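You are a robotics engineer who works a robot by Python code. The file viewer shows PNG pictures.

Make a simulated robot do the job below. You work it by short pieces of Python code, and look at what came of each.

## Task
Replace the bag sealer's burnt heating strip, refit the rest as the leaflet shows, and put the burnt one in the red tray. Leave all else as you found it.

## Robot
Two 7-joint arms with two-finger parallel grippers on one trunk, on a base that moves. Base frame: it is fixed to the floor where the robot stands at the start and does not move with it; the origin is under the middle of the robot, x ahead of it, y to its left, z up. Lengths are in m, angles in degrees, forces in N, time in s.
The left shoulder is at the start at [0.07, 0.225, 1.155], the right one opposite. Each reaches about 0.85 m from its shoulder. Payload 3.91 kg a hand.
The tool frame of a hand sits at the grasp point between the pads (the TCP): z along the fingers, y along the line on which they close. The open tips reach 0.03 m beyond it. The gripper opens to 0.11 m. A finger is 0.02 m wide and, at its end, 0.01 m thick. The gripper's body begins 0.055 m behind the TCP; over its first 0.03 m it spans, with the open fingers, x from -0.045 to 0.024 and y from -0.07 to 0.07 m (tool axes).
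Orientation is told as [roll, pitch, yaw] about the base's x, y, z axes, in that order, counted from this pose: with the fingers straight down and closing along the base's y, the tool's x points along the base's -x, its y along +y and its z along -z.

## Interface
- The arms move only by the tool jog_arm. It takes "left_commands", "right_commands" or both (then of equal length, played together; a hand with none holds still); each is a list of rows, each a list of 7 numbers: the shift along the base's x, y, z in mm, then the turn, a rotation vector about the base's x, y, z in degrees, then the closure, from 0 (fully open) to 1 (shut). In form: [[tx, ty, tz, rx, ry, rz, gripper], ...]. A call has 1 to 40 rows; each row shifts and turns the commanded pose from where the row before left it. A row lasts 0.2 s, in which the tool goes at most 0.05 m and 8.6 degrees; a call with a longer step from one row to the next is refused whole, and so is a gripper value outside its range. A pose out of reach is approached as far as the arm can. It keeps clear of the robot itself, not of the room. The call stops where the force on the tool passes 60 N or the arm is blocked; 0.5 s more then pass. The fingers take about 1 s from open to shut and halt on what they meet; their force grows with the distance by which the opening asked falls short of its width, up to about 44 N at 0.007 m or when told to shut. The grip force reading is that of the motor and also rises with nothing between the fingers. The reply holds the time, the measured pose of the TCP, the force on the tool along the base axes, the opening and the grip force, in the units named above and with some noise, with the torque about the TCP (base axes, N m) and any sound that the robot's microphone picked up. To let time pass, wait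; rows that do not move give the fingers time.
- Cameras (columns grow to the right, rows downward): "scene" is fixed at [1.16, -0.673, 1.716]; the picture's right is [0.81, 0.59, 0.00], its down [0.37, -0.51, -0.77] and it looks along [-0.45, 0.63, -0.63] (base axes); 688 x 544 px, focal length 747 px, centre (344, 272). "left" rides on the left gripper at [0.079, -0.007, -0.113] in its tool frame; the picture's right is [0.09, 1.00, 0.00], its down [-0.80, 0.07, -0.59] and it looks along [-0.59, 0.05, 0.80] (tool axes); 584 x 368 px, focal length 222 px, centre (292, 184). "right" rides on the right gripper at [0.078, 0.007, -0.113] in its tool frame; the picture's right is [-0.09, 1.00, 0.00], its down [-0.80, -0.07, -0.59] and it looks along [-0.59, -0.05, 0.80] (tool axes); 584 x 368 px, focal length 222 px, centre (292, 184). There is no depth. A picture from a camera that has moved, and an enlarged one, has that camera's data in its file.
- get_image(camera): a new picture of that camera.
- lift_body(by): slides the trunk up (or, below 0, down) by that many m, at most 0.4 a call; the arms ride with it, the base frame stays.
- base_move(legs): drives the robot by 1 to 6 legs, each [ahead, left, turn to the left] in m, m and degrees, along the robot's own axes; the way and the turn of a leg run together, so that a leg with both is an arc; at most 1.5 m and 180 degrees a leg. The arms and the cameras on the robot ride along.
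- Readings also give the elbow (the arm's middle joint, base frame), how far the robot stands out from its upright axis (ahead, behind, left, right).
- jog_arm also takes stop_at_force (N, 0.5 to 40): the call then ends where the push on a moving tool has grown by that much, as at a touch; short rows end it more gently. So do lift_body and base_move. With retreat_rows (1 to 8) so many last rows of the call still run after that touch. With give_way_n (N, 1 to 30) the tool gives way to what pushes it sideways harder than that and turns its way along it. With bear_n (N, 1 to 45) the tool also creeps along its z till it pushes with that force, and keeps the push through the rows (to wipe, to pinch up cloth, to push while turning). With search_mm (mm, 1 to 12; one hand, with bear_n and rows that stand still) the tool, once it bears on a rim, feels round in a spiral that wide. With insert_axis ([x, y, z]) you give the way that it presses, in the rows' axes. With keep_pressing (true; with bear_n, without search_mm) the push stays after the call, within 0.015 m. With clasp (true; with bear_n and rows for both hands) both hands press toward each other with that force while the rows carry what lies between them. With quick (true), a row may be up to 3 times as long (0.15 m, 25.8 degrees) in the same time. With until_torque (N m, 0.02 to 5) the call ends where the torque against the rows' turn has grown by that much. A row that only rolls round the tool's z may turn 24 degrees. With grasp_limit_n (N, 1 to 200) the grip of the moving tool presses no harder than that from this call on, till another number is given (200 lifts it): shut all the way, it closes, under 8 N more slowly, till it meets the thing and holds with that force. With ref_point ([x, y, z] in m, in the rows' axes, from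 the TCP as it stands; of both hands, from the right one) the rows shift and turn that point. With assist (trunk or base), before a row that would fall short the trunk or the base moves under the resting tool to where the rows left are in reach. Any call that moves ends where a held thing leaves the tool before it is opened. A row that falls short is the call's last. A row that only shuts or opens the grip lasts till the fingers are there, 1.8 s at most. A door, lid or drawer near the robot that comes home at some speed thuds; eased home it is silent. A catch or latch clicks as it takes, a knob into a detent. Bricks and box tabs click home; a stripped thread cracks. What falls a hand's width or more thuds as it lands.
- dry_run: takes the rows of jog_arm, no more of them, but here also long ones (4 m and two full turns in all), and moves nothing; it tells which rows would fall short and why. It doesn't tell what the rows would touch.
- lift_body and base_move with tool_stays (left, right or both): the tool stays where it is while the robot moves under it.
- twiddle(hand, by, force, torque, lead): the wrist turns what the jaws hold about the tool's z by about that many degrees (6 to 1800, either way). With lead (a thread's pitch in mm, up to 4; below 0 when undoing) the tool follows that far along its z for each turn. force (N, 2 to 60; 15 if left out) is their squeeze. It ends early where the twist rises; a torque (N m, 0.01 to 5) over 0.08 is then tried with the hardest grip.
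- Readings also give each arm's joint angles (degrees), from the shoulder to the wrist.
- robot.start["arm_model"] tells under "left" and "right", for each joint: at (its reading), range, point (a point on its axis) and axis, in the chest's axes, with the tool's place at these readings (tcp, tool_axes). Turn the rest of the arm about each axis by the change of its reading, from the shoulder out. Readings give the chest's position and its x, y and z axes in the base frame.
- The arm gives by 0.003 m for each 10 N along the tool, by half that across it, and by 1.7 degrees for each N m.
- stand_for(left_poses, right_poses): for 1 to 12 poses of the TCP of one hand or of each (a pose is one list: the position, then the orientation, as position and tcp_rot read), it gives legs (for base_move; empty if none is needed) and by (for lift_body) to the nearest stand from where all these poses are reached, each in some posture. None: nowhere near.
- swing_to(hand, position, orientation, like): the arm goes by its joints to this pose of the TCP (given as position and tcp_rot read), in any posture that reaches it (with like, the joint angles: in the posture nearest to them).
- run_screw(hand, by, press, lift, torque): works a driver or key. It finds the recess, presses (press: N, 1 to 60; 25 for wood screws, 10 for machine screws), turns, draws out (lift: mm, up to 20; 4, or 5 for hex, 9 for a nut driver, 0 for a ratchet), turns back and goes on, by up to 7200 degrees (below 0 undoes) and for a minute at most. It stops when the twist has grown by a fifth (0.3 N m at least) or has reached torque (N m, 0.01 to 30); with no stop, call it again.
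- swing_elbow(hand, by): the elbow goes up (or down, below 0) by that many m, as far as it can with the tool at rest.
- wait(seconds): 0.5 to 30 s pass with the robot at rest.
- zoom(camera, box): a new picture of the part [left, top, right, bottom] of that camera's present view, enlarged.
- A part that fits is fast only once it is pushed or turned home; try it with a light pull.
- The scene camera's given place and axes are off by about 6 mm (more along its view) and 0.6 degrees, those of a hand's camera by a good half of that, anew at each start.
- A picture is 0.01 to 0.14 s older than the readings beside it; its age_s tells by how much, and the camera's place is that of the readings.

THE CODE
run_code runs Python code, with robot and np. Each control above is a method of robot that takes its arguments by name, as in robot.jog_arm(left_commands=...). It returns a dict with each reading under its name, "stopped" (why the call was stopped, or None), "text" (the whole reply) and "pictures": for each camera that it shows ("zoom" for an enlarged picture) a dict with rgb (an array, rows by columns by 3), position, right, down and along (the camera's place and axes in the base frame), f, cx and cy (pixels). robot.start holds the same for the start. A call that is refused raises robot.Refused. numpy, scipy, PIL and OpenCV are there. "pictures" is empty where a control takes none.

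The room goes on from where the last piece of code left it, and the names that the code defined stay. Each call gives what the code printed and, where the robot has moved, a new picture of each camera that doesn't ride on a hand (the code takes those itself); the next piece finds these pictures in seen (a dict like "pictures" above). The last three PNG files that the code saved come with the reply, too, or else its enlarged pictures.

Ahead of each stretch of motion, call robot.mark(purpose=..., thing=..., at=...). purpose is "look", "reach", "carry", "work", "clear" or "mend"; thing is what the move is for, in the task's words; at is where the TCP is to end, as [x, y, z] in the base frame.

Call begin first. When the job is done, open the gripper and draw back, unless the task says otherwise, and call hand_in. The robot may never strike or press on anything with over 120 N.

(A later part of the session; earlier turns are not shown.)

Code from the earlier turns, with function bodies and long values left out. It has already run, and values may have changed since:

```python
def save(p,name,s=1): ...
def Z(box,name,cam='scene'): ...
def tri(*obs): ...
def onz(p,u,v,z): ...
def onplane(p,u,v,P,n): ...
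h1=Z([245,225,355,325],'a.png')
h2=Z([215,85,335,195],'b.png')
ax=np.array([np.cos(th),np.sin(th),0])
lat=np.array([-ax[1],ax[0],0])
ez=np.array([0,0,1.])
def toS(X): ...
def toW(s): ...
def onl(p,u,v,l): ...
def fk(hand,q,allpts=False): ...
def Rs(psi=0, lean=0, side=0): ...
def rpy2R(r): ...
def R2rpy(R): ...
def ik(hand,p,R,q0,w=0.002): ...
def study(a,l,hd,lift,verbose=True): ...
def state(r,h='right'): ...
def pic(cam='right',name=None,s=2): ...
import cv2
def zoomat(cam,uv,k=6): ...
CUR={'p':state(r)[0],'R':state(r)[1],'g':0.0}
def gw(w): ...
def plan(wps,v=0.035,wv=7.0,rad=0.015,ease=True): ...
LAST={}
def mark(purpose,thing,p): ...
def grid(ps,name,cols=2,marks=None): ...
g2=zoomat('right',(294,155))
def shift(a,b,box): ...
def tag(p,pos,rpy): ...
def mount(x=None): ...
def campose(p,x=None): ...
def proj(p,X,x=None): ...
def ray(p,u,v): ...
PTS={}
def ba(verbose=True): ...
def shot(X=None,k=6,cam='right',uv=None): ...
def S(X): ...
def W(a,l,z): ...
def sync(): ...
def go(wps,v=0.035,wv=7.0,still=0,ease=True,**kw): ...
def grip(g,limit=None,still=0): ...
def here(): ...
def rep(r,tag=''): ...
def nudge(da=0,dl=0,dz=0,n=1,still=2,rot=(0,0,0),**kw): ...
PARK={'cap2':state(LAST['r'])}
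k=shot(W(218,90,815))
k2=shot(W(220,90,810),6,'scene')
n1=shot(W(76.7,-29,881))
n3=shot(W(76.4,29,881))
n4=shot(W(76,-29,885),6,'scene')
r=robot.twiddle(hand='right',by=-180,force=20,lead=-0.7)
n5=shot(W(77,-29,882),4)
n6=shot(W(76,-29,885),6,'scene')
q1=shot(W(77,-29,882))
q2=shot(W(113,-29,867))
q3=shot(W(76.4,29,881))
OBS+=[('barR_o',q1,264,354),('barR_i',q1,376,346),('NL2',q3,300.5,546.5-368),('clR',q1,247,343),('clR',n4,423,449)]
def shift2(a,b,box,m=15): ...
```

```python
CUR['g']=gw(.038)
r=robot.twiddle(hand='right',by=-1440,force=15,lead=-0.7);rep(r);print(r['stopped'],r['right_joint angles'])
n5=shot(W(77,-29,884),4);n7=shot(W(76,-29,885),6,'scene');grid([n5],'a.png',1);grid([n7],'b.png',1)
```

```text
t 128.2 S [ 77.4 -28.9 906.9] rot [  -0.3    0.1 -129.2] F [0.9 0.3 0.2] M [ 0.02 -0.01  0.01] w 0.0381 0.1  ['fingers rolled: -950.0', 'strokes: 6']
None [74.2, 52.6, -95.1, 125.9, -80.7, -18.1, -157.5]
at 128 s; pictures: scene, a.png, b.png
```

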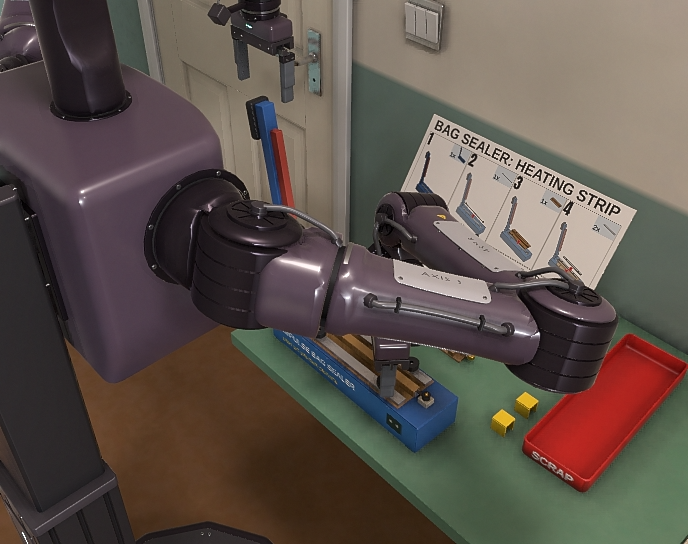

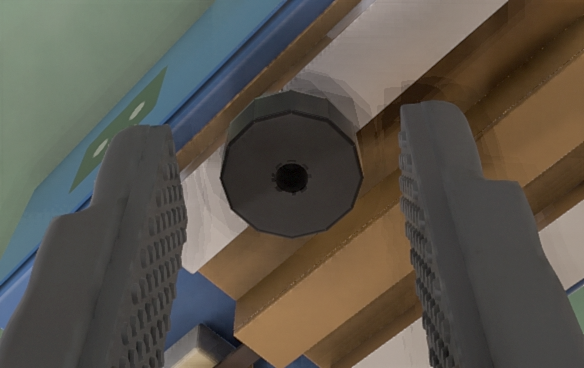

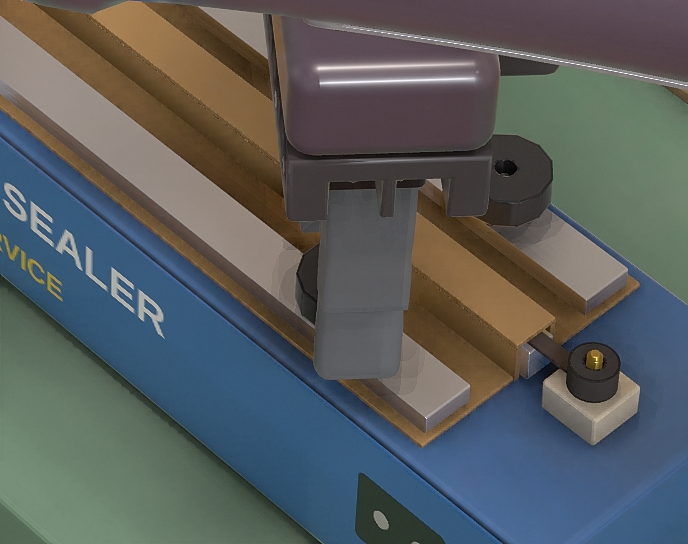

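```python
print(r['text'][-400:])
print(shift2(n6,n7,(400,400,490,450)))
q4=shot(W(76.5,-29,884));grid([q4],'a.png',1,marks=[W(76.3,-28.8,z) for z in (881,883,885)])
Z([378,190,488,310],'b.png') if 0 else None
lf=robot.start['pictures']['scene']
```

```text
_joint angles: [74.2, 52.6, -95.1, 125.9, -80.7, -18.1, -157.5]
right_elbow: [1.025, -0.1442, 1.2188]
trunk travel left (down, up): [-0.771, 0.169]
robot x, y, heading: [0.5326, -0.3165, 79.1]
stands out: [0.547, 0.265, 0.504, 0.517]
chest position: [0.5326, -0.3116, 1.2747]
chest axes: [[0.1901, 0.9818, -0.0038], [-0.9818, 0.1901, -0.0002], [0.0005, 0.0038, 1.0]]
fingers rolled: -950.0
strokes: 6
(0.01, 0.04, 0.961)
at 128 s; pictures: a.png
```

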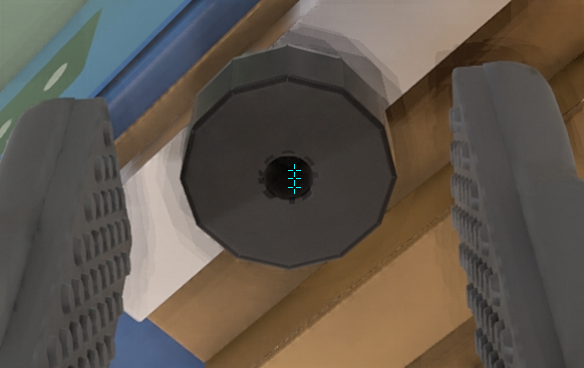

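```python
def psi_now():
    R=state(LAST['r'])[1];x=R[:,0];a=np.degrees(np.arctan2(x@lat,x@ax))
    j7=LAST['r']['right_joint angles'][6];ref=70-j7
    return a+360*np.round((ref-a)/360)
def rollrows(dpsi,g,shift=(0,0,0),step=23.5,axis=None):
    n=max(2,int(np.ceil(abs(dpsi)/step+0.8)))
    wgt=np.ones(n);wgt[0]=wgt[-1]=0.6;wgt/=wgt.sum()
    axis=ez if axis is None else axis
    return [[*map(float,np.array(shift)*k),*map(float,axis*dpsi*k),float(g)] for k in wgt]
def back(c,psi0,g=None):
    """open fingers go back to psi0, ending centred on c (base frame)"""
    g=gw(.032) if g is None else g
    p,R=state(LAST['r']);rows=[]
    if CUR['g']>g+0.01: rows+=[[0,0,0,0,0,0,g]]
    rows+=rollrows(psi0-psi_now(),g,(c-p)*1000)
    r=robot.jog_arm(right_commands=rows);CUR['g']=g;rep(r,'back');return r
print(psi_now())
c=W(76.4,-28.9,906.5)
r=back(c,-75);print(r['right_joint angles'],psi_now())
```

```text
230.80975442430304
back t 131.6 S [ 75.9 -29.1 908.8] rot [ -0.3  -0.2 -75.4] F [ 0.2 -0.1  0.4] M [-0.01 -0.03  0.01] w 0.0325 0.0  
[85.2, 50.5, -107.9, 126.4, -74.0, -14.9, 150.5] -75.39024557569694
at 132 s; pictures: scene
```

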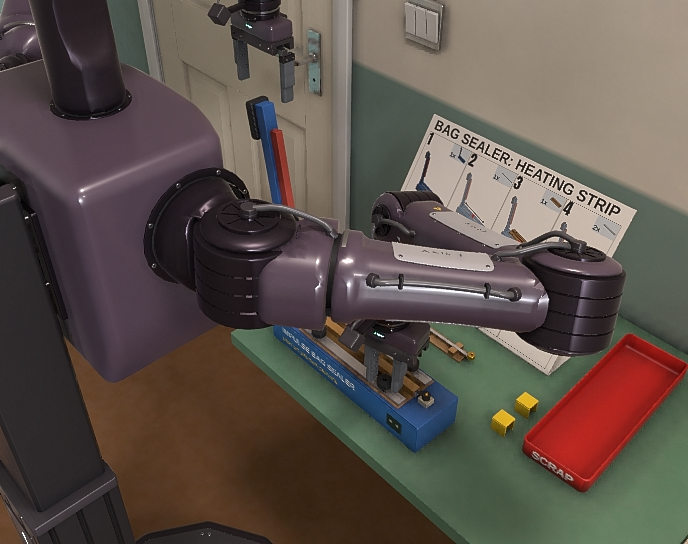

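```python
def stroke(c,dpsi,pull=2.0,pitch=0.7,limit=18,tol=0.9,**kw):
    p,R=state(LAST['r']);d=(c-p)*1000;rows=[]
    if np.linalg.norm(d[:2])>tol or abs(d[2])>1.3: rows+=[[*map(float,d),0,0,0,CUR['g']]]
    rows+=[[0,0,0,0,0,0,1]]
    r=robot.jog_arm(right_commands=rows,grasp_limit_n=limit);CUR['g']=1;rep(r,'shut')
    z0=r['right_position'][2]
    rows=rollrows(dpsi,1,(0,0,dpsi/360*pitch+pull))+[[0,0,0,0,0,0,1]]*2
    r=robot.jog_arm(right_commands=rows,**kw);rep(r,'turn');print('   rise',round((r['right_position'][2]-z0)*1000,1),'mean F',r.get('right_mean force'))
    return r
r=stroke(c,300)
n5=shot(W(77,-29,884),4);n7=shot(W(76,-29,885),6,'scene');grid([n5],'a.png',1);grid([n7],'b.png',1);print(shift2(n6,n7,(400,400,490,450)))
```

```text
shut t 132.8 S [ 76.6 -28.9 906.8] rot [ -0.3   0.1 -75.3] F [0.8 1.5 1.8] M [ 0.02 -0.02  0.01] w 0.0236 16.7  
turn t 136.1 S [ 75.4 -29.7 907.3] rot [  -0.4    0.3 -134.9] F [-1.4 -0.6 -5. ] M [0.08 0.03 0.01] w 0.0226 16.5  
   rise 0.5 mean F [-1.18, -0.66, -5.93]
(0.01, 0.01, 0.957)
at 136 s; pictures: scene, a.png, b.png
```

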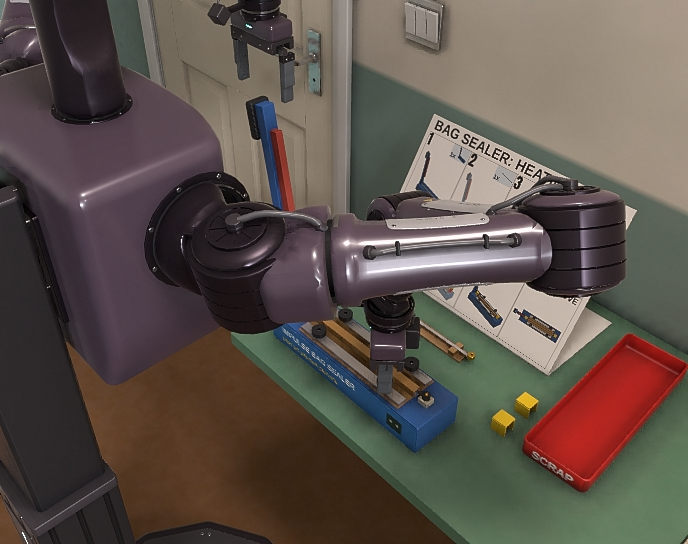

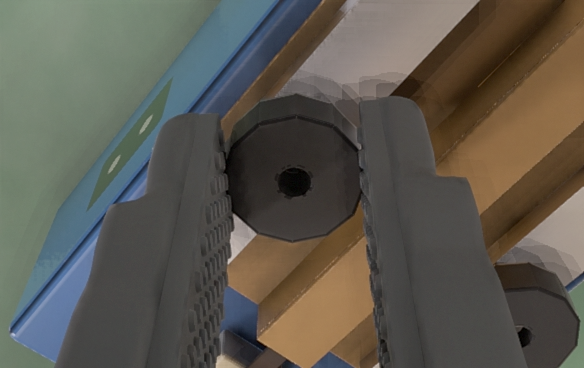

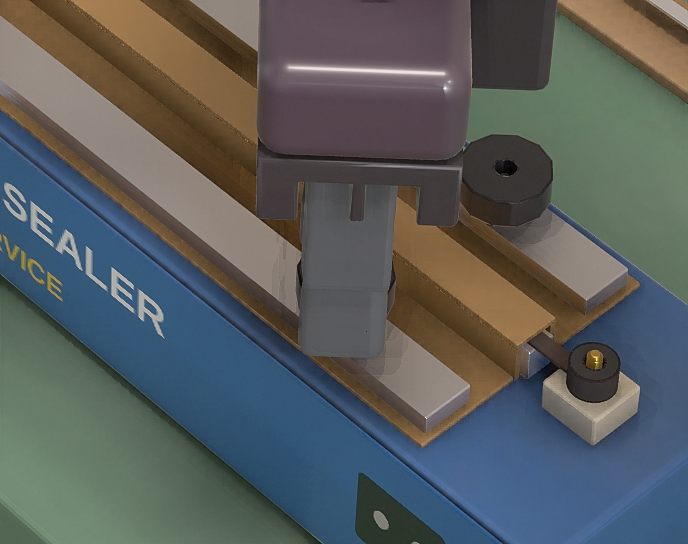

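```python
turned={'NR2':1430}
def undo(name,a,l,psi0,dpsi,nmax,first=False,z0=904.5):
    for i in range(nmax):
        zc=z0+max(0,turned[name]/360*0.7-1.0)
        c=W(a,l,zc)
        if not(first and i==0):
            r=back(c,psi0)
            if r['stopped']: return False
        r=stroke(c,dpsi)
        if r['stopped']: return False
        turned[name]+=dpsi
        if r['right_mean force'][2]>-1.5: print('maybe free',turned[name]);return True
    return False
print(undo('NR2',76.4,-28.9,-75,300,5),turned)
n5=shot(W(77,-29,886),4);n7=shot(W(76,-29,885),6,'scene');grid([n5],'a.png',1);grid([n7],'b.png',1);print(shift2(n6,n7,(400,400,490,450)))
```

```text
back t 140.4 S [ 76.4 -30.2 906.7] rot [ -0.4  -0.1 -75.8] F [-0.3 -0.2  0.7] M [0.   0.03 0.01] w 0.0315 0.0  
shut t 141.4 S [ 76.3 -28.5 907.9] rot [ -0.5  -0.1 -75.1] F [-2.4 -1.7  0.9] M [-0.01  0.03 -0.02] w 0.024 16.3  
turn t 144.7 S [ 77.4 -28.1 908.5] rot [   0.     0.  -135.1] F [-0.9 -1.2  0.3] M [-0.06  0.03  0.  ] w 0.0237 15.9  
   rise 0.6 mean F [-1.0, -1.41, -0.82]
maybe free 1730
True {'NR2': 1730}
(0.12, -0.01, 0.958)
at 145 s; pictures: scene, a.png, b.png
```

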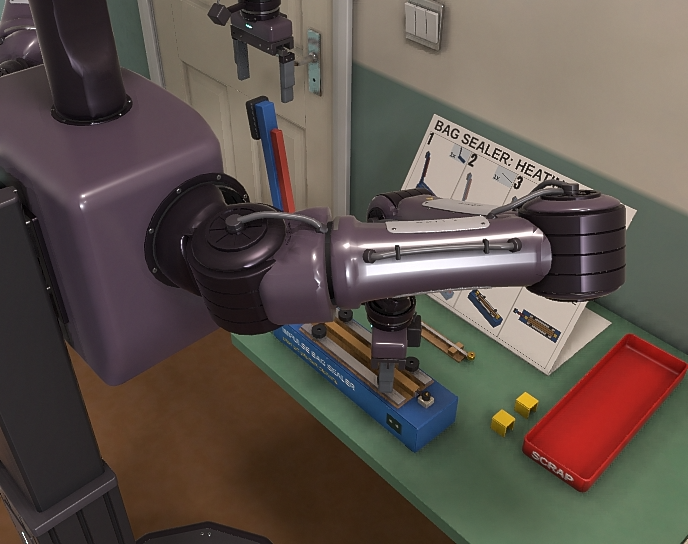

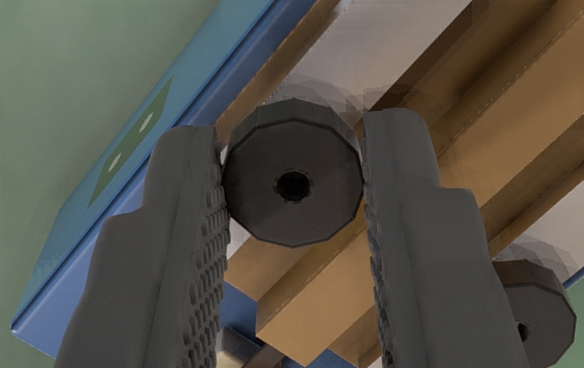

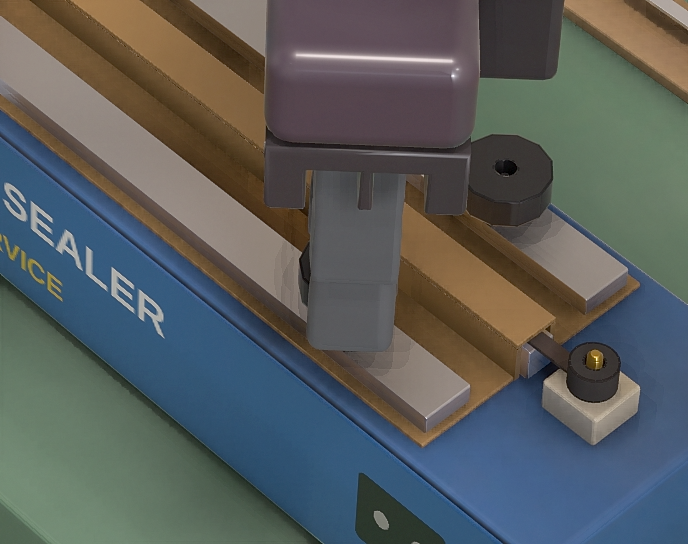

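```python
r=nudge(dz=2.5,still=2);print(r['right_mean force'])
```

```text
nudge t 145.4 S [ 76.9 -28.  913. ] rot [  -0.1   -0.  -135.4] F [-0.9 -0.9 -0.9] M [-0.05  0.05 -0.01] w 0.0237 15.9  
[-1.47, -0.61, -1.11]
at 145 s; pictures: scene
```

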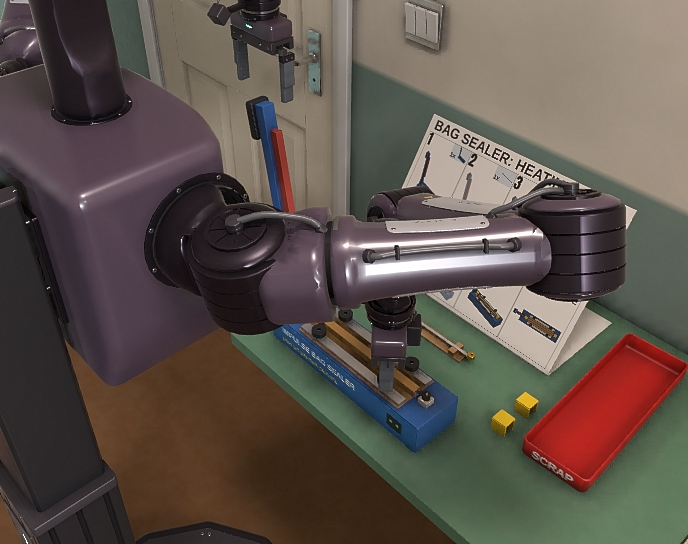

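```python
def setdown(a,l,zexp,R,f=3,over=6):
    return go([(W(a,l,zexp-over),R,None)],v=0.0015,ease=False,stop_at_force=f)
r=nudge(dz=14,n=3,still=0)
n5=shot(W(77,-29,890),4);n7=shot(W(76,-29,885),6,'scene');grid([n5],'a.png',1);grid([n7],'b.png',1)
print(r['right_grip_width'])
```

```text
nudge t 146.5 S [ 76.6 -28.  925.7] rot [   0.     0.  -135.4] F [ 0.7 -0.5 -0.2] M [0.01 0.01 0.01] w 0.0237 16.3  
0.0237
at 146 s; pictures: scene, a.png, b.png
```

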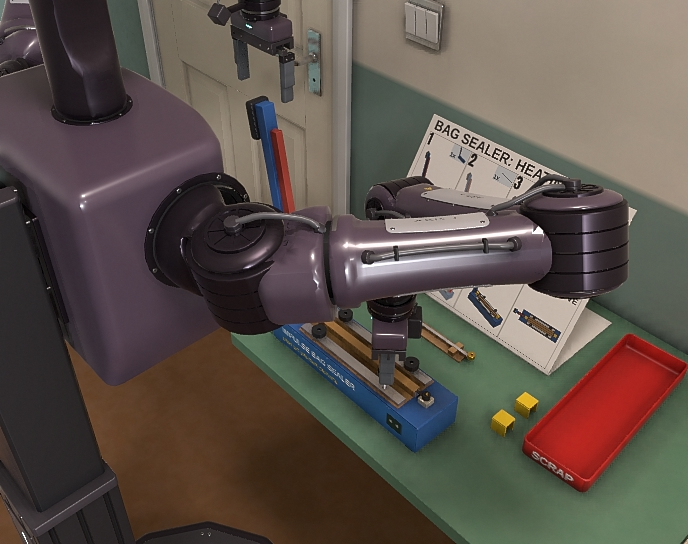

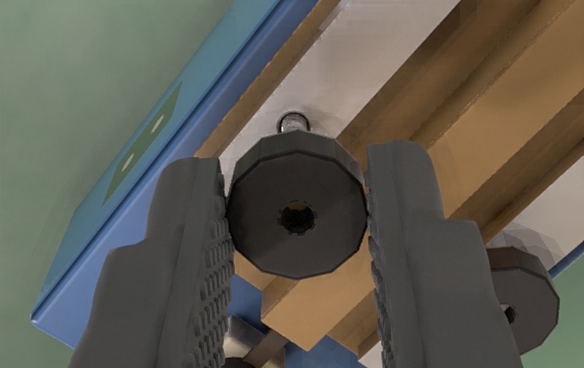

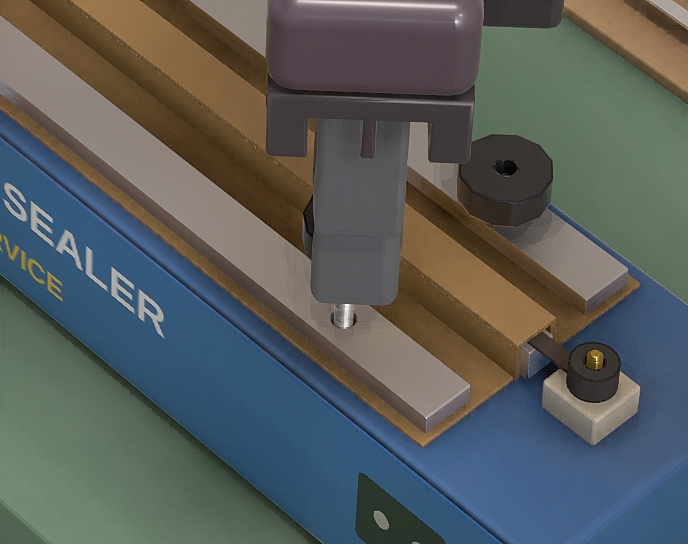

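```python
def parknut(name,a,l,zexp=839.9):
    a0,l0,z0=here();ps=psi_now()
    mark('carry',name+' nut',W(a,l,zexp))
    f=lambda t:(a0+(a-a0)*t,l0+(l-l0)*t)
    r=go([(W(*f(.12),938),Rs(ps*.85),None),(W(*f(.55),938),Rs(ps*.45),None),(W(*f(.9),915),Rs(ps*.08),None),(W(a,l,880),Rs(0),None)],v=[.02,.035,.035,.03],wv=8.0 if abs(ps)<100 else 20,ease=True) if 0 else None
    wps=[(W(*f(.12),938),Rs(ps*.85),None),(W(*f(.55),938),Rs(ps*.45),None),(W(*f(.92),915),Rs(ps*.08),None),(W(a,l,880),Rs(0),None),(W(a,l,zexp+4),None,None)]
    r=go(wps,v=[.02,.035,.035,.03,.02],wv=8.0 if abs(ps)<100 else 20)
    if r['stopped']: return r
    r=setdown(a,l,zexp,Rs(0))
    return r
r=parknut('front outer',178,145)
k=shot(W(178,145,815));k2=shot(W(178,145,810),6,'scene');grid([k],'a.png',1);grid([k2],'b.png',1)
```

```text
Traceback (most recent call last):
  File "code46", line 11, in <module>
    r=parknut('front outer',178,145)
  File "code46", line 7, in parknut
    r=go(wps,v=[.02,.035,.035,.03,.02],wv=8.0 if abs(ps)<100 else 20)
  File "code23", line 6, in go
    r=robot.jog_arm(right_commands=rows,**kw);rep(r);CUR['g']=g
Refused: row 2 steps farther than a row can; nothing moved
at 146 s; pictures: scene
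```

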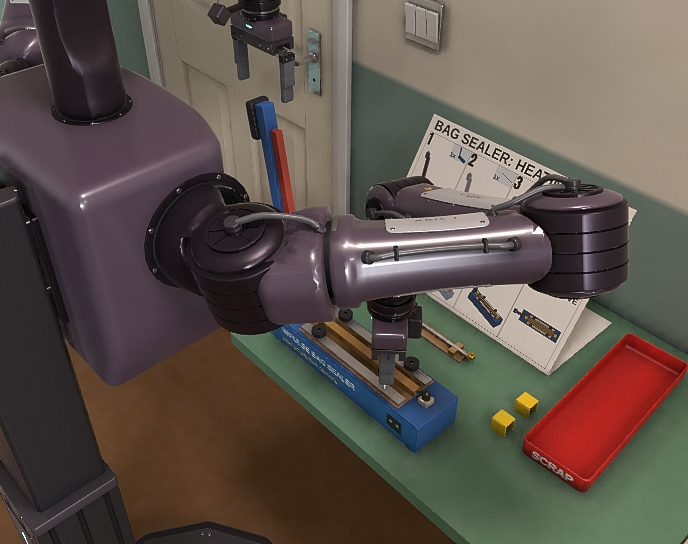

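```python
def parknut(name,a,l,zexp=839.9):
    a0,l0,z0=here();ps=psi_now()
    mark('carry',name+' nut',W(a,l,zexp))
    f=lambda t:(a0+(a-a0)*t,l0+(l-l0)*t)
    wps=[(W(*f(.10),938),Rs(ps*.88),None),(W(*f(.55),938),Rs(ps*.52),None),(W(*f(.92),918),Rs(ps*.2),None),(W(a,l,880),Rs(0),None),(W(a,l,zexp+4),None,None)]
    r=go(wps,v=[.02,.035,.035,.03,.02],wv=8.3)
    if r['stopped']: return r
    r=setdown(a,l,zexp,Rs(0))
    return r
r=parknut('front outer',178,145)
k=shot(W(178,145,815));k2=shot(W(178,145,810),6,'scene');grid([k],'a.png',1);grid([k2],'b.png',1)
```

```text
t 153.1 S [178.1 142.8 843.8] rot [-0.2 -0.3  0.2] F [-0.1 -0.5 -0.7] M [-0.03  0.    0.  ] w 0.0237 15.9  
 t 155.0 S [178.3 145.2 835.7] rot [-0.   0.1  0.2] F [0.4 0.8 0.1] M [-0.02  0.01  0.03] w 0.0237 16.0 stopped in row 7 (right hand): the force on the tool changed by as much as was asked; the commanded pose now l
at 155 s; pictures: scene, a.png, b.png
```

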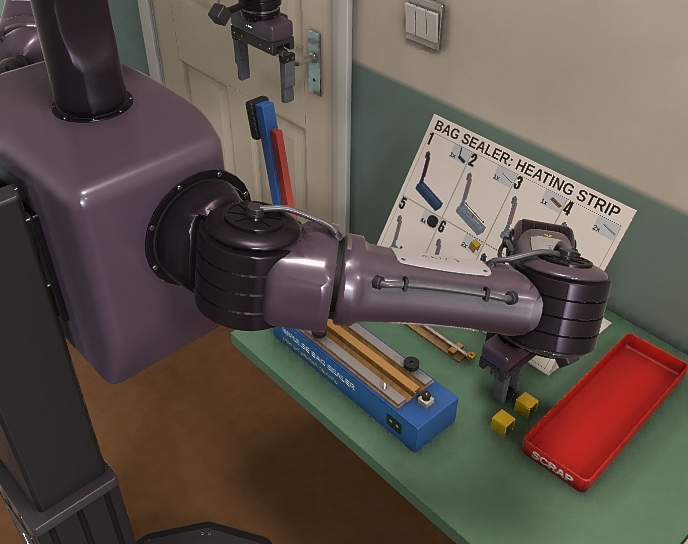

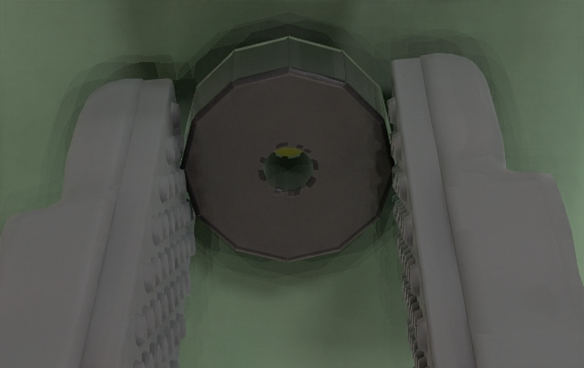

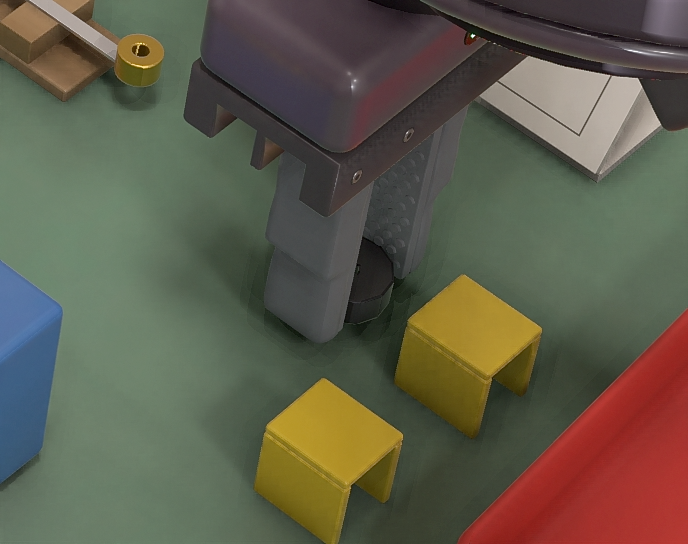

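```python
PARK['NR2']=state(LAST['r'])
mark('clear','front outer nut',W(178,145,870))
r=grip(gw(.033))
def tonut(name,a,l,psi0,z=904.5):
    a0,l0,z0=here();ps=psi_now()
    mark('reach',name+' nut',W(a,l,z))
    f=lambda t:(a0+(a-a0)*t,l0+(l-l0)*t)
    g=lambda t:Rs(ps+(psi0-ps)*t)
    r=go([(W(a0,l0,868),g(0),None),(W(*f(.15),920),g(.25),None),(W(*f(.55),938),g(.65),None),(W(*f(.96),932),g(1),None),(W(a,l,918),None,gw(.032))],v=[.02,.035,.04,.035,.012],wv=8.0,still=1)
    return r
r=tonut('rear outer',76.1,29.1,-75)
k=shot(W(76.1,29.1,881));k2=shot(W(76.4,-28.9,875));k3=shot(W(178,145,810),6,'scene');grid([k,k2],'a.png',2,marks=[PTS['NL2'],W(76.4,-28.9,877.5)]);grid([k3],'b.png',1)
```

```text
grip t 155.8 S [179.1 145.2 837.3] rot [-0.   0.1  0.2] F [0.5 0.2 0. ] M [-0.04  0.02  0.02] w 0.0329 0.0  
 t 158.9 S [ 75.2  30.1 918.1] rot [  0.1   0.1 -75.2] F [-1.   0.3  0.1] M [ 0.02 -0.03  0.02] w 0.0329 0.0
at 159 s; pictures: scene, a.png, b.png
```

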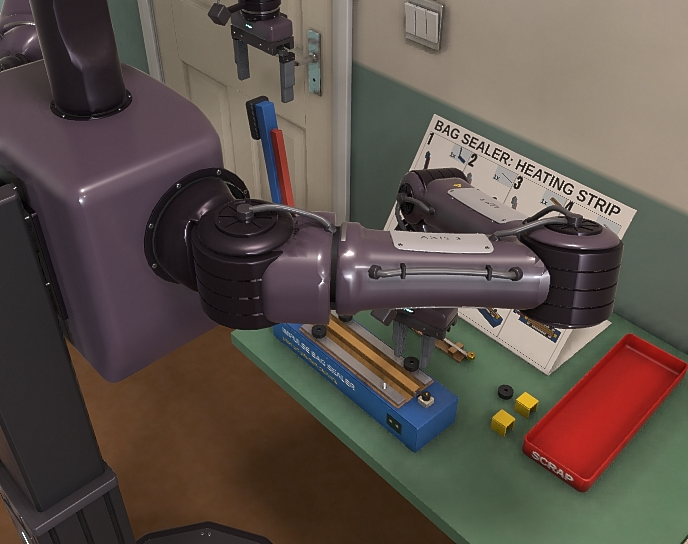

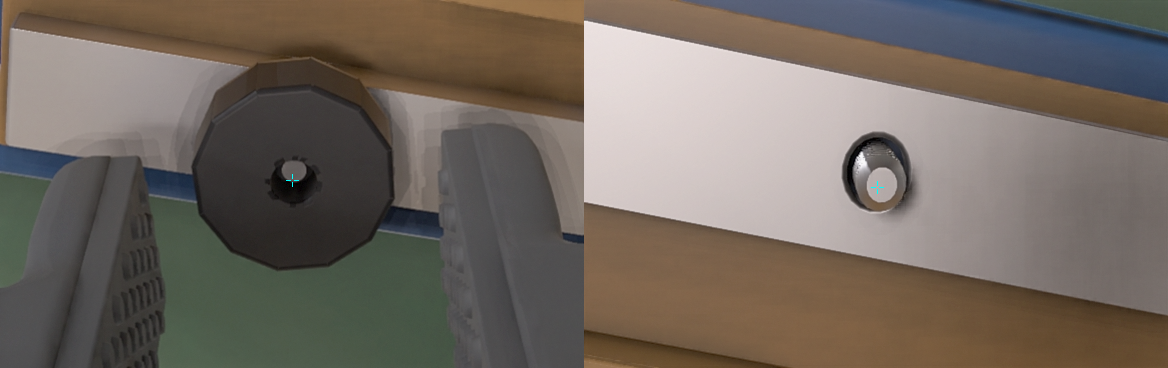

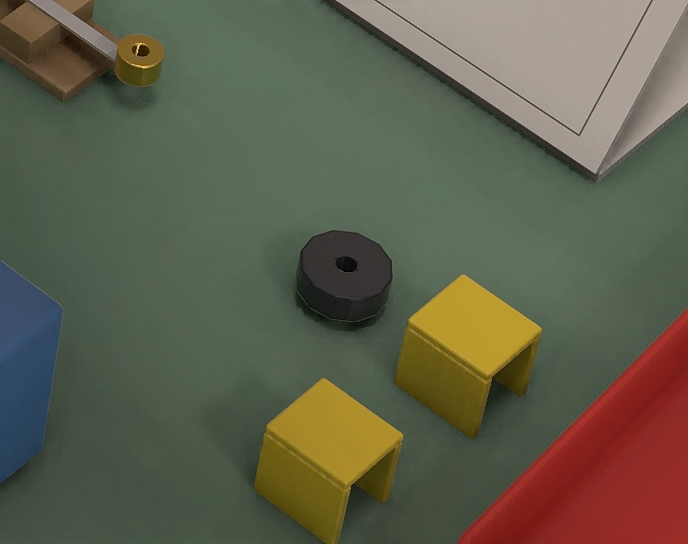

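```python
OBS+=[('sR2',k2,882.5-584,185),('sR2',n1,294.5,173),('sR2',g2,438,176),('sL2',k,294,171),('sL2',n3,303,539-368),('sL2',q3,293,534-368),('sL2',g2,151,200),('NL2',k,293,182)]
def stroke(c,dpsi,pull=0.0,pitch=0.7,limit=18,tol=0.9,still=0,quiet=False,**kw):
    p,R=state(LAST['r']);d=(c-p)*1000;rows=[]
    if np.linalg.norm(d[:2])>tol or abs(d[2])>1.3: rows+=[[*map(float,d),0,0,0,CUR['g']]]
    rows+=[[0,0,0,0,0,0,1]]
    r=robot.jog_arm(right_commands=rows,grasp_limit_n=limit);CUR['g']=1
    if quiet and not r['stopped']: LAST['r']=r
    else: rep(r,'shut')
    if r['stopped']: return r
    LAST['zshut']=r['right_position'][2]*1000
    rows=rollrows(dpsi,1,(0,0,dpsi/360*pitch+pull))+[[0,0,0,0,0,0,1]]*still
    r=robot.jog_arm(right_commands=rows,**kw);rep(r,'turn')
    return r
def back(c,psi0,g=None,quiet=False):
    g=gw(.032) if g is None else g
    p,R=state(LAST['r']);rows=[]
    if CUR['g']>g+0.01: rows+=[[0,0,0,0,0,0,g]]
    rows+=rollrows(psi0-psi_now(),g,(c-p)*1000)
    r=robot.jog_arm(right_commands=rows);CUR['g']=g
    if quiet and not r['stopped']: LAST['r']=r
    else: rep(r,'back')
    return r
def undo(name,a,l,psi0,dpsi,nmax,first=False,z0=904.5,test=1440):
    for i in range(nmax):
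        zc=z0+max(0,turned[name]/360*0.7-1.0);c=W(a,l,zc)
        if not(first and i==0):
            r=back(c,psi0,quiet=True)
            if r['stopped']: return False
        t=turned[name]+dpsi>test
        r=stroke(c,dpsi,pull=3.0 if t else 0,still=2 if t else 0,limit=25 if turned[name]==0 else 18,quiet=True)
        if r['stopped']: return False
        turned[name]+=dpsi
        if t:
            F=r['right_mean force'][2];rise=r['right_position'][2]*1000-LAST['zshut']-dpsi/360*.7
            print('  turned',turned[name],'F',F,'rise',round(rise,1))
            if F>-2.5 and rise<1.8:
                r=nudge(dz=2);F=r['right_mean force'][2]
            if F>-2.5: return True
    return False
r=go([(W(76.1,29.1,904.5),Rs(-75),None)],v=0.008)
mark('work','rear outer nut',W(76.1,29.1,908))
turned['NL2']=0
print(undo('NL2',76.1,29.1,-75,300,7,first=True),turned)
n5=shot(W(76,29,886),4);n7=shot(W(76,-29,885),6,'scene');grid([n5],'a.png',1);grid([n7],'b.png',1);print(shift2(n6,n7,(400,400,490,450)))
```

```text
t 159.9 S [ 76.1  28.8 903.8] rot [  0.1   0.1 -75.1] F [-1.  -0.1 -0.5] M [ 0.02 -0.02  0.  ] w 0.0329 0.0  
turn t 164.4 S [ 76.5  28.9 905. ] rot [   0.1    0.  -135. ] F [0.1 1.3 2.1] M [ 0.05  0.   -0.02] w 0.0224 22.4  
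turn t 172.5 S [ 76.6  28.5 904.3] rot [   0.1    0.2 -135. ] F [1.2 0.2 2.1] M [ 0.06 -0.07 -0.07] w 0.0236 17.3  
turn t 180.7 S [ 76.3  29.4 904.5] rot [   0.3    0.3 -135.1] F [1.  1.9 1.5] M [0.1  0.   0.03] w 0.0238 16.8  
turn t 189.3 S [ 76.9  30.5 904.1] rot [   0.4    0.1 -134.8] F [ 4.5 -0.3  2.8] M [-0.03 -0.19 -0.03] w 0.0228 16.6  
turn t 197.7 S [ 75.2  28.9 909.9] rot [   0.1    0.  -134.8] F [ 0.9 -0.5  0.5] M [-0.04 -0.03 -0.05] w 0.024 14.8  
  turned 1500 F -0.23 rise 5.3
True {'NR2': 1730, 'NL2': 1500}
(0.04, -0.09, 0.979)
at 198 s; pictures: scene, a.png, b.png
```

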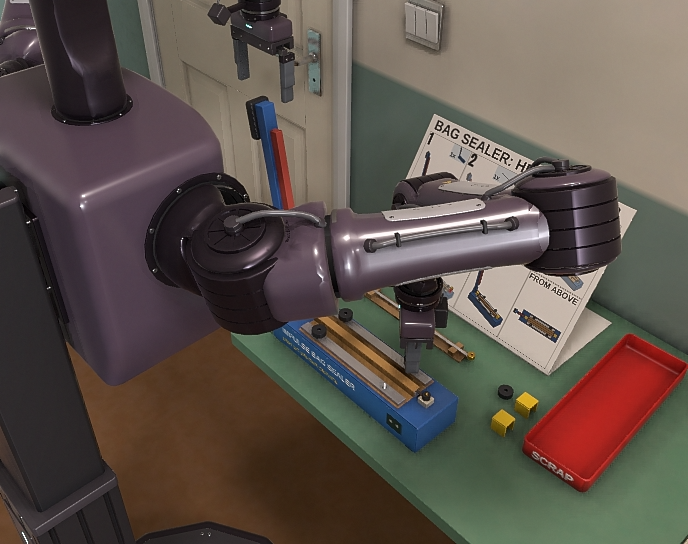

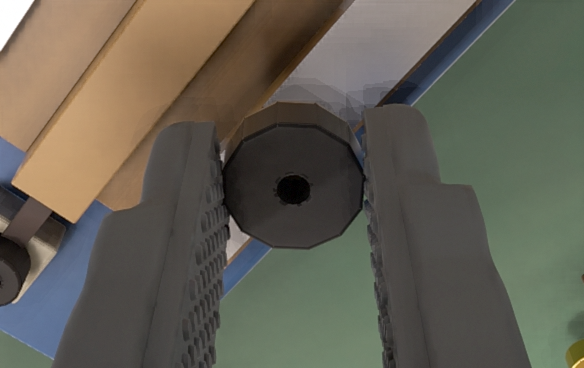

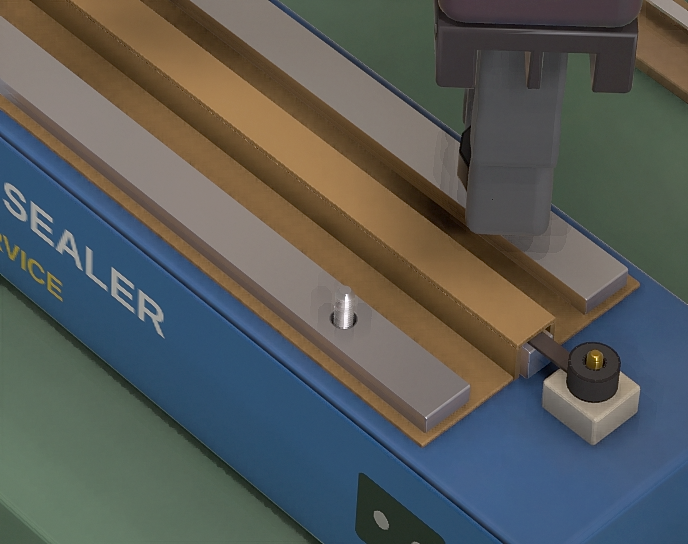

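```python
def parknut(name,a,l,zexp=835):
    a0,l0,z0=here();ps=psi_now()
    mark('carry',name+' nut',W(a,l,zexp))
    f=lambda t:(a0+(a-a0)*t,l0+(l-l0)*t)
    wps=[(W(a0,l0,921),Rs(ps),None),(W(*f(.10),938),Rs(ps*.88),None),(W(*f(.55),938),Rs(ps*.52),None),(W(*f(.92),920),Rs(ps*.2),None),(W(a,l,880),Rs(0),None),(W(a,l,zexp+5),None,None)]
    r=go(wps,v=[.007,.02,.035,.035,.03,.02],wv=8.3)
    if r['stopped']: return r
    r=setdown(a,l,zexp,Rs(0))
    return r
r=parknut('rear outer',178,95,833)
k=shot(W(178,95,812));k1=shot(W(178.3,145,812));k2=shot(W(178,145,810),6,'scene');grid([k,k1],'a.png',2);grid([k2],'b.png',1)
```

```text
t 204.6 S [179.   95.2 836.6] rot [-0.3 -0.1 -0.2] F [ 0.  -0.5  0. ] M [ 0.01 -0.03  0.02] w 0.024 15.5  
 t 205.8 S [179.3  95.2 836.7] rot [-0.3 -0.1 -0.2] F [ 0.4  0.3 -0.4] M [-0.03 -0.04  0.01] w 0.024 15.3 stopped in row 4 (right hand): the force on the tool changed by as much as was asked; the commanded pose now l
at 206 s; pictures: scene, a.png, b.png
```

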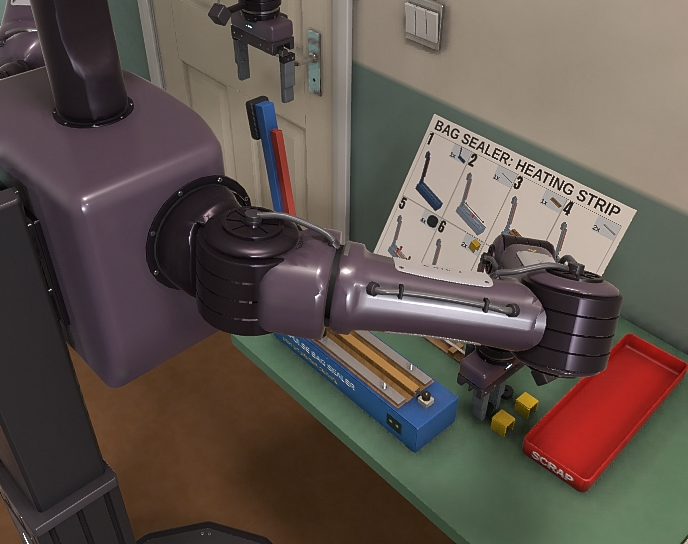

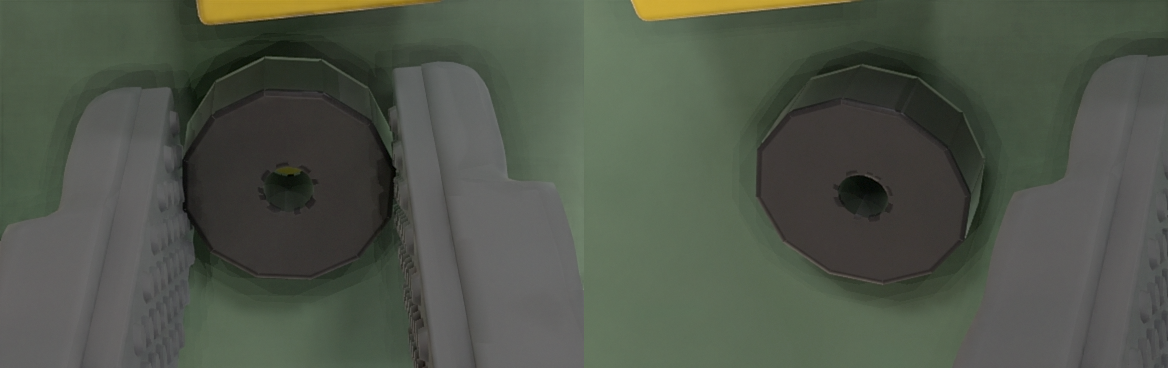

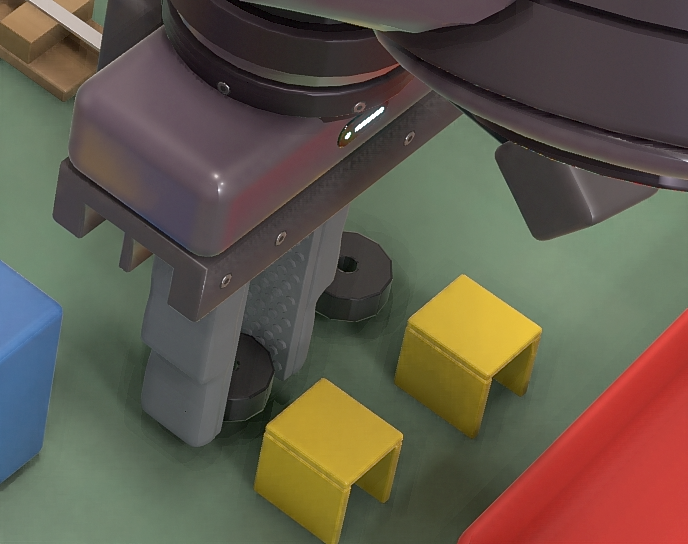

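```python
print('parked nut top',S(tri((k1,862-584,196),(k2,346,264))[0]))
c,M=mount()
for u,v in [(129,219),(448.5,198.5),(90,270),(491,245)]:
    d=M@np.array([(u-292)/221.5,(v-184)/221.5,1])
    print('z=-55',(c+d*(-.055-c[2])/d[2])*1000,' x=24',(c+d*(.024-c[0])/d[0])*1000)
for hw in (5,6,7): print(hw,onl(h1,332,204,-hw/1000),onl(h1,360,191,hw/1000))
for hw in (5,6): print(hw,onl(h2,349,234,-hw/1000),onl(h2,379,224,hw/1000))
ba()
```

```text
parked nut top [176.62 147.57 810.71]
z=-55 [ 22.5109 -55.3603 -55.    ]  x=24 [ 24.     -53.5608 -56.6282]
z=-55 [ 21.9657  54.4006 -55.    ]  x=24 [ 24.      52.516  -57.2009]
z=-55 [ -5.7867 -88.3387 -55.    ]  x=24 [ 24.     -52.7982 -75.9725]
z=-55 [ -4.4859  79.3124 -55.    ]  x=24 [ 24.      52.774  -75.3904]
5 [-0.1518 -0.005   0.9604] [-0.1507  0.005   0.9606]
6 [-0.1505 -0.006   0.9617] [-0.152   0.006   0.9593]
7 [-0.1492 -0.007   0.9631] [-0.1533  0.007   0.958 ]
5 [-0.1872 -0.005   1.1829] [-0.1856  0.005   1.1831]
6 [-0.1859 -0.006   1.1838] [-0.1869  0.006   1.1822]
barR_o scene 265 402 [-2.1  0.3]
post2 right 295 194 [-1.1  2.5]
blk2b scene 592 425 [ 3.4 -1.5]
finger [ 0.9 -0.5]
finger [ 2.8 -0.5]
finger [ 0.4 -1. ]
finger [-0.7  1.1]
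finger [ 2.1 -0.7]
finger [0.4 1.2]
finger [-0.2  0.4]
finger [3.6 1. ]
cost 44.42293037117364 cal [-4.76 -0.43  2.89  2.28  5.2   1.79  2.62 -0.9   2.92 -3.08 -0.69  1.7  -0.37  0.85 -0.3 ] 
sd [0.31 0.23 0.63 1.24 1.16 0.95 1.94 1.92 2.46 1.81 1.84 1.69 0.13 0.15 0.64]
NL1 [-74.51  29.35 880.77] [0.46 0.37 0.78]
NL2 [ 76.11  29.1  880.71] [0.14 0.17 0.69]
NR1 [-74.26 -28.74 880.91] [0.5  0.22 0.82]
NR2 [ 76.62 -28.97 881.56] [0.33 0.21 0.85]
barL1i [-110.5    20.89  867.41] [0.75 0.45 1.03]
barL1o [-111.     37.1   866.62] [0.85 0.59 1.15]
barL_o [112.96  36.77 866.26] [0.24 0.24 0.85]
barR1i [-111.37  -20.92  866.22] [0.62 0.28 0.88]
barR1o [-110.75  -36.88  867.09] [0.59 0.26 0.85]
barR_i [112.85 -20.98 866.26] [0.18 0.18 0.7 ]
barR_o [112.89 -36.76 866.45] [0.19 0.19 0.7 ]
blk2a [142.91   8.3  868.67] [0.2  0.24 0.88]
blk2b [143.37  -8.48 870.2 ] [0.2  0.21 0.89]
c1a [-120.18   11.97  884.7 ] [0.74 0.39 0.92]
c1b [-118.39  -11.76  886.48] [0.67 0.3  0.85]
c1c [-145.42   11.81  884.85] [0.78 0.4  0.89]
c1d [-144.32  -11.93  885.64] [0.72 0.32 0.84]
c2a [147.02  11.91 884.95] [0.26 0.24 0.92]
c2b [147.29 -11.66 886.6 ] [0.24 0.19 0.85]
c2c [121.4   12.2  884.54] [0.31 0.25 0.9 ]
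c2d [121.76 -11.62 885.67] [0.28 0.2  0.83]
clL [115.01  39.74 860.43] [0.24 0.25 0.86]
clR [115.02 -39.57 860.69] [0.17 0.18 0.7 ]
eye1 [-173.05  159.44  820.83] [0.55 0.58 0.84]
eye2 [ 93.33 160.31 819.59] [0.36 0.54 1.06]
post2 [134.08   0.29 879.5 ] [0.21 0.24 0.91]
rid1L [-114.35    7.28  871.55] [0.71 0.37 0.95]
rid1R [-113.51   -6.76  872.36] [0.66 0.32 0.9 ]
sL2 [ 76.04  29.09 877.67] [0.15 0.19 0.7 ]
sR2 [ 75.99 -29.08 877.08] [0.21 0.16 0.82]
at 206 s; pictures: none, as the robot has not moved
```

```python
def circ(p,uv,z):
    P=np.array([toS(onz(p,u,v,z/1000))[:2]*1000 for u,v in uv]);A=np.c_[2*P,np.ones(len(P))];s=np.linalg.lstsq(A,(P**2).sum(1),rcond=None)[0]
    return s[:2].round(2),round(2*np.sqrt(s[2]+s[0]**2+s[1]**2),2)
V1=[(195,182),(205,136),(237,102),(285,89),(336,97),(376,127),(393,174),(384,222),(350,257),(302,270),(252,262),(211,229)]
V2=[(u-584,v) for u,v in [(757,149),(788,111),(845,99),(907,111),(952,146),(971,194),(965,240),(934,273),(880,283),(822,271),(777,239),(757,194)]]
print(circ(n1,V1,880.8),[circ(k1,V2,z) for z in (811,813,815)])
PARK['NL2']=state(LAST['r'])
mark('clear','rear outer nut',W(179,95,870))
r=grip(gw(.033))
r=tonut('rear hinge-side',-74.2,29.2,-80)
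k=shot(W(-74.3,29.2,881));k2=shot(W(-74.2,-28.9,881));k3=shot(k=1);grid([k,k2],'a.png',2,marks=[PTS['NL1'],PTS['NR1']]);save(k3,'b.png',2);print(r['right_joint angles'])
```

```text
(array([ 76.67, -29.25]), np.float64(24.77)) [(array([176.41, 147.34]), np.float64(26.02)), (array([177.53, 146.48]), np.float64(25.64)), (array([178.65, 145.63]), np.float64(25.26))]
grip t 206.7 S [179.2  94.6 836.2] rot [-0.  -0.1 -0.2] F [-0.3 -0.6  0.1] M [-0.03 -0.01  0.  ] w 0.0331 0.0  
 t 210.8 S [-74.8  30.4 916.2] rot [ -0.1  -0.2 -80.1] F [-0.5 -0.2  0.1] M [-0.02 -0.02  0.01] w 0.0331 0.1  
[89.1, 17.8, -106.8, 103.8, -73.7, -5.0, 166.5]
at 211 s; pictures: scene, a.png, b.png
```

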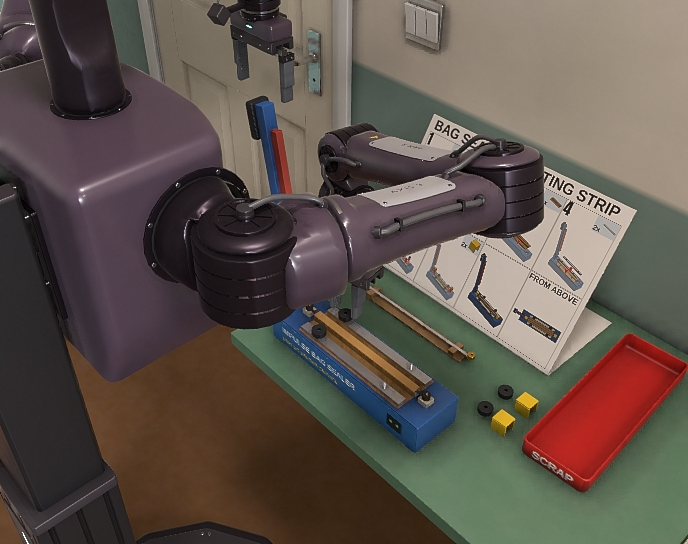

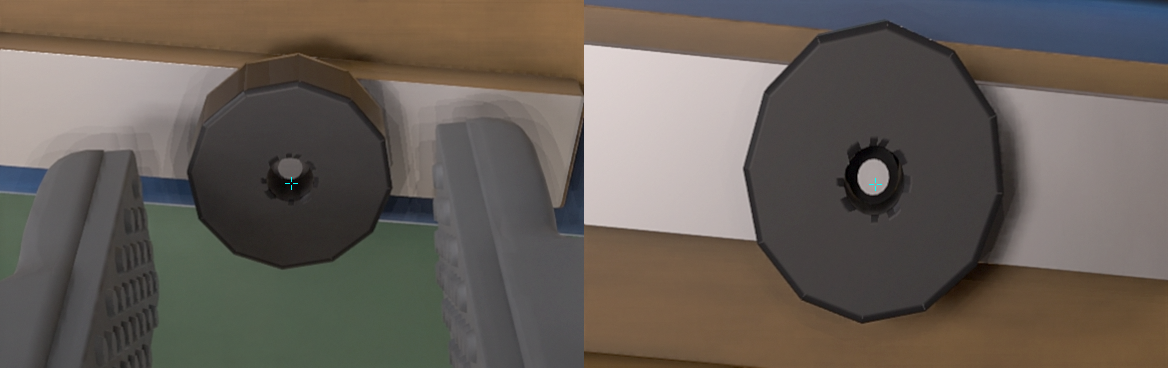

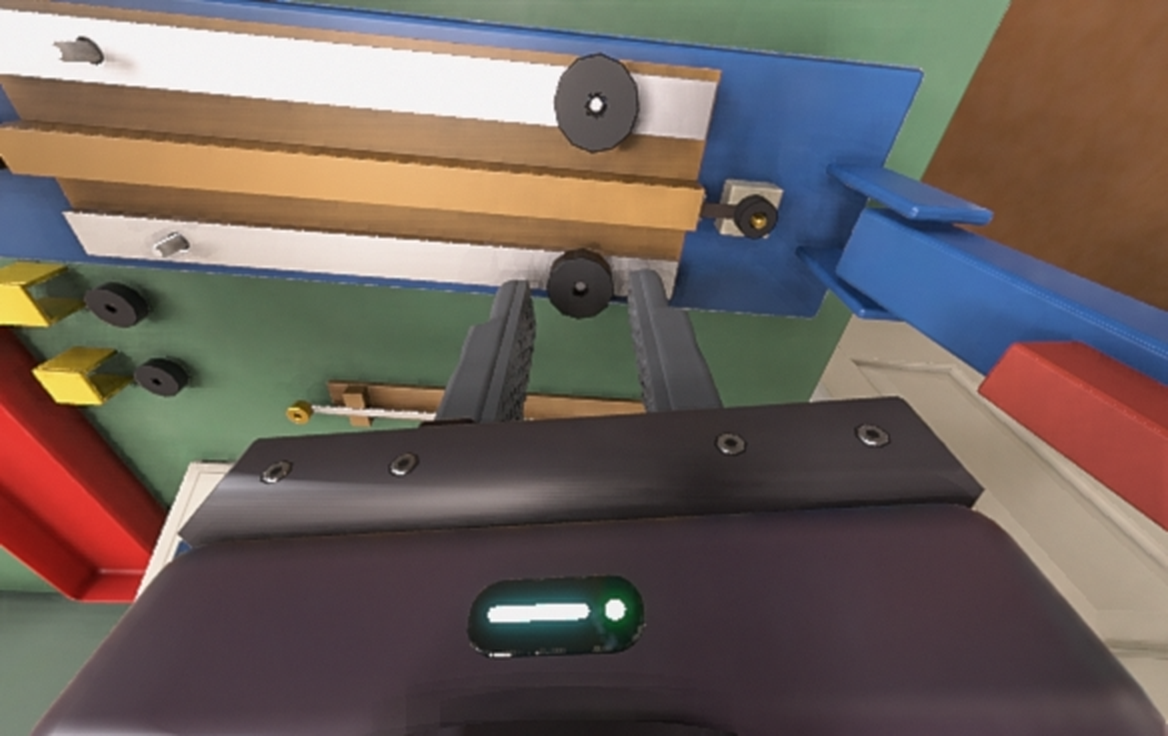

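```python
u1=k;u2=k2
u3=shot(W(76,-29,873));u4=shot(W(76,29,873));u5=shot(W(-131.8,0,877));u6=shot(W(-151,0,961))
OBS+=[('sL1',u1,290.5,168),('NL1',u1,290,179),('sR1',u2,873.5-584,177),('NR1',u2,874-584,179)]
grid([u3,u4,u5,u6],'a.png',2,marks=[PTS['sR2'],PTS['sL2'],W(-131.8,0,879.5),W(-151,-5.5,961),W(-151,5.5,961)])
r=go([(W(-74.3,29.3,904.5),Rs(-80),None)],v=0.008)
mark('work','rear hinge-side nut',W(-74.3,29.3,908))
turned['NL1']=0
print(undo('NL1',-74.3,29.3,-80,250,1,first=True),turned)
k3=shot(k=1);save(k3,'b.png',2)
```

```text
t 211.8 S [-73.2  28.7 904.1] rot [ -0.    0.2 -80.1] F [0.3 0.3 0.6] M [ 0.04  0.02 -0.02] w 0.0331 0.1  
turn t 216.0 S [-72.2  28.7 905.9] rot [ -0.7   0.1 170.2] F [ 4.  -1.5  3.1] M [-0.11 -0.11 -0.03] w 0.0224 25.5  
False {'NR2': 1730, 'NL2': 1500, 'NL1': 250}
at 216 s; pictures: scene, a.png, b.png
```

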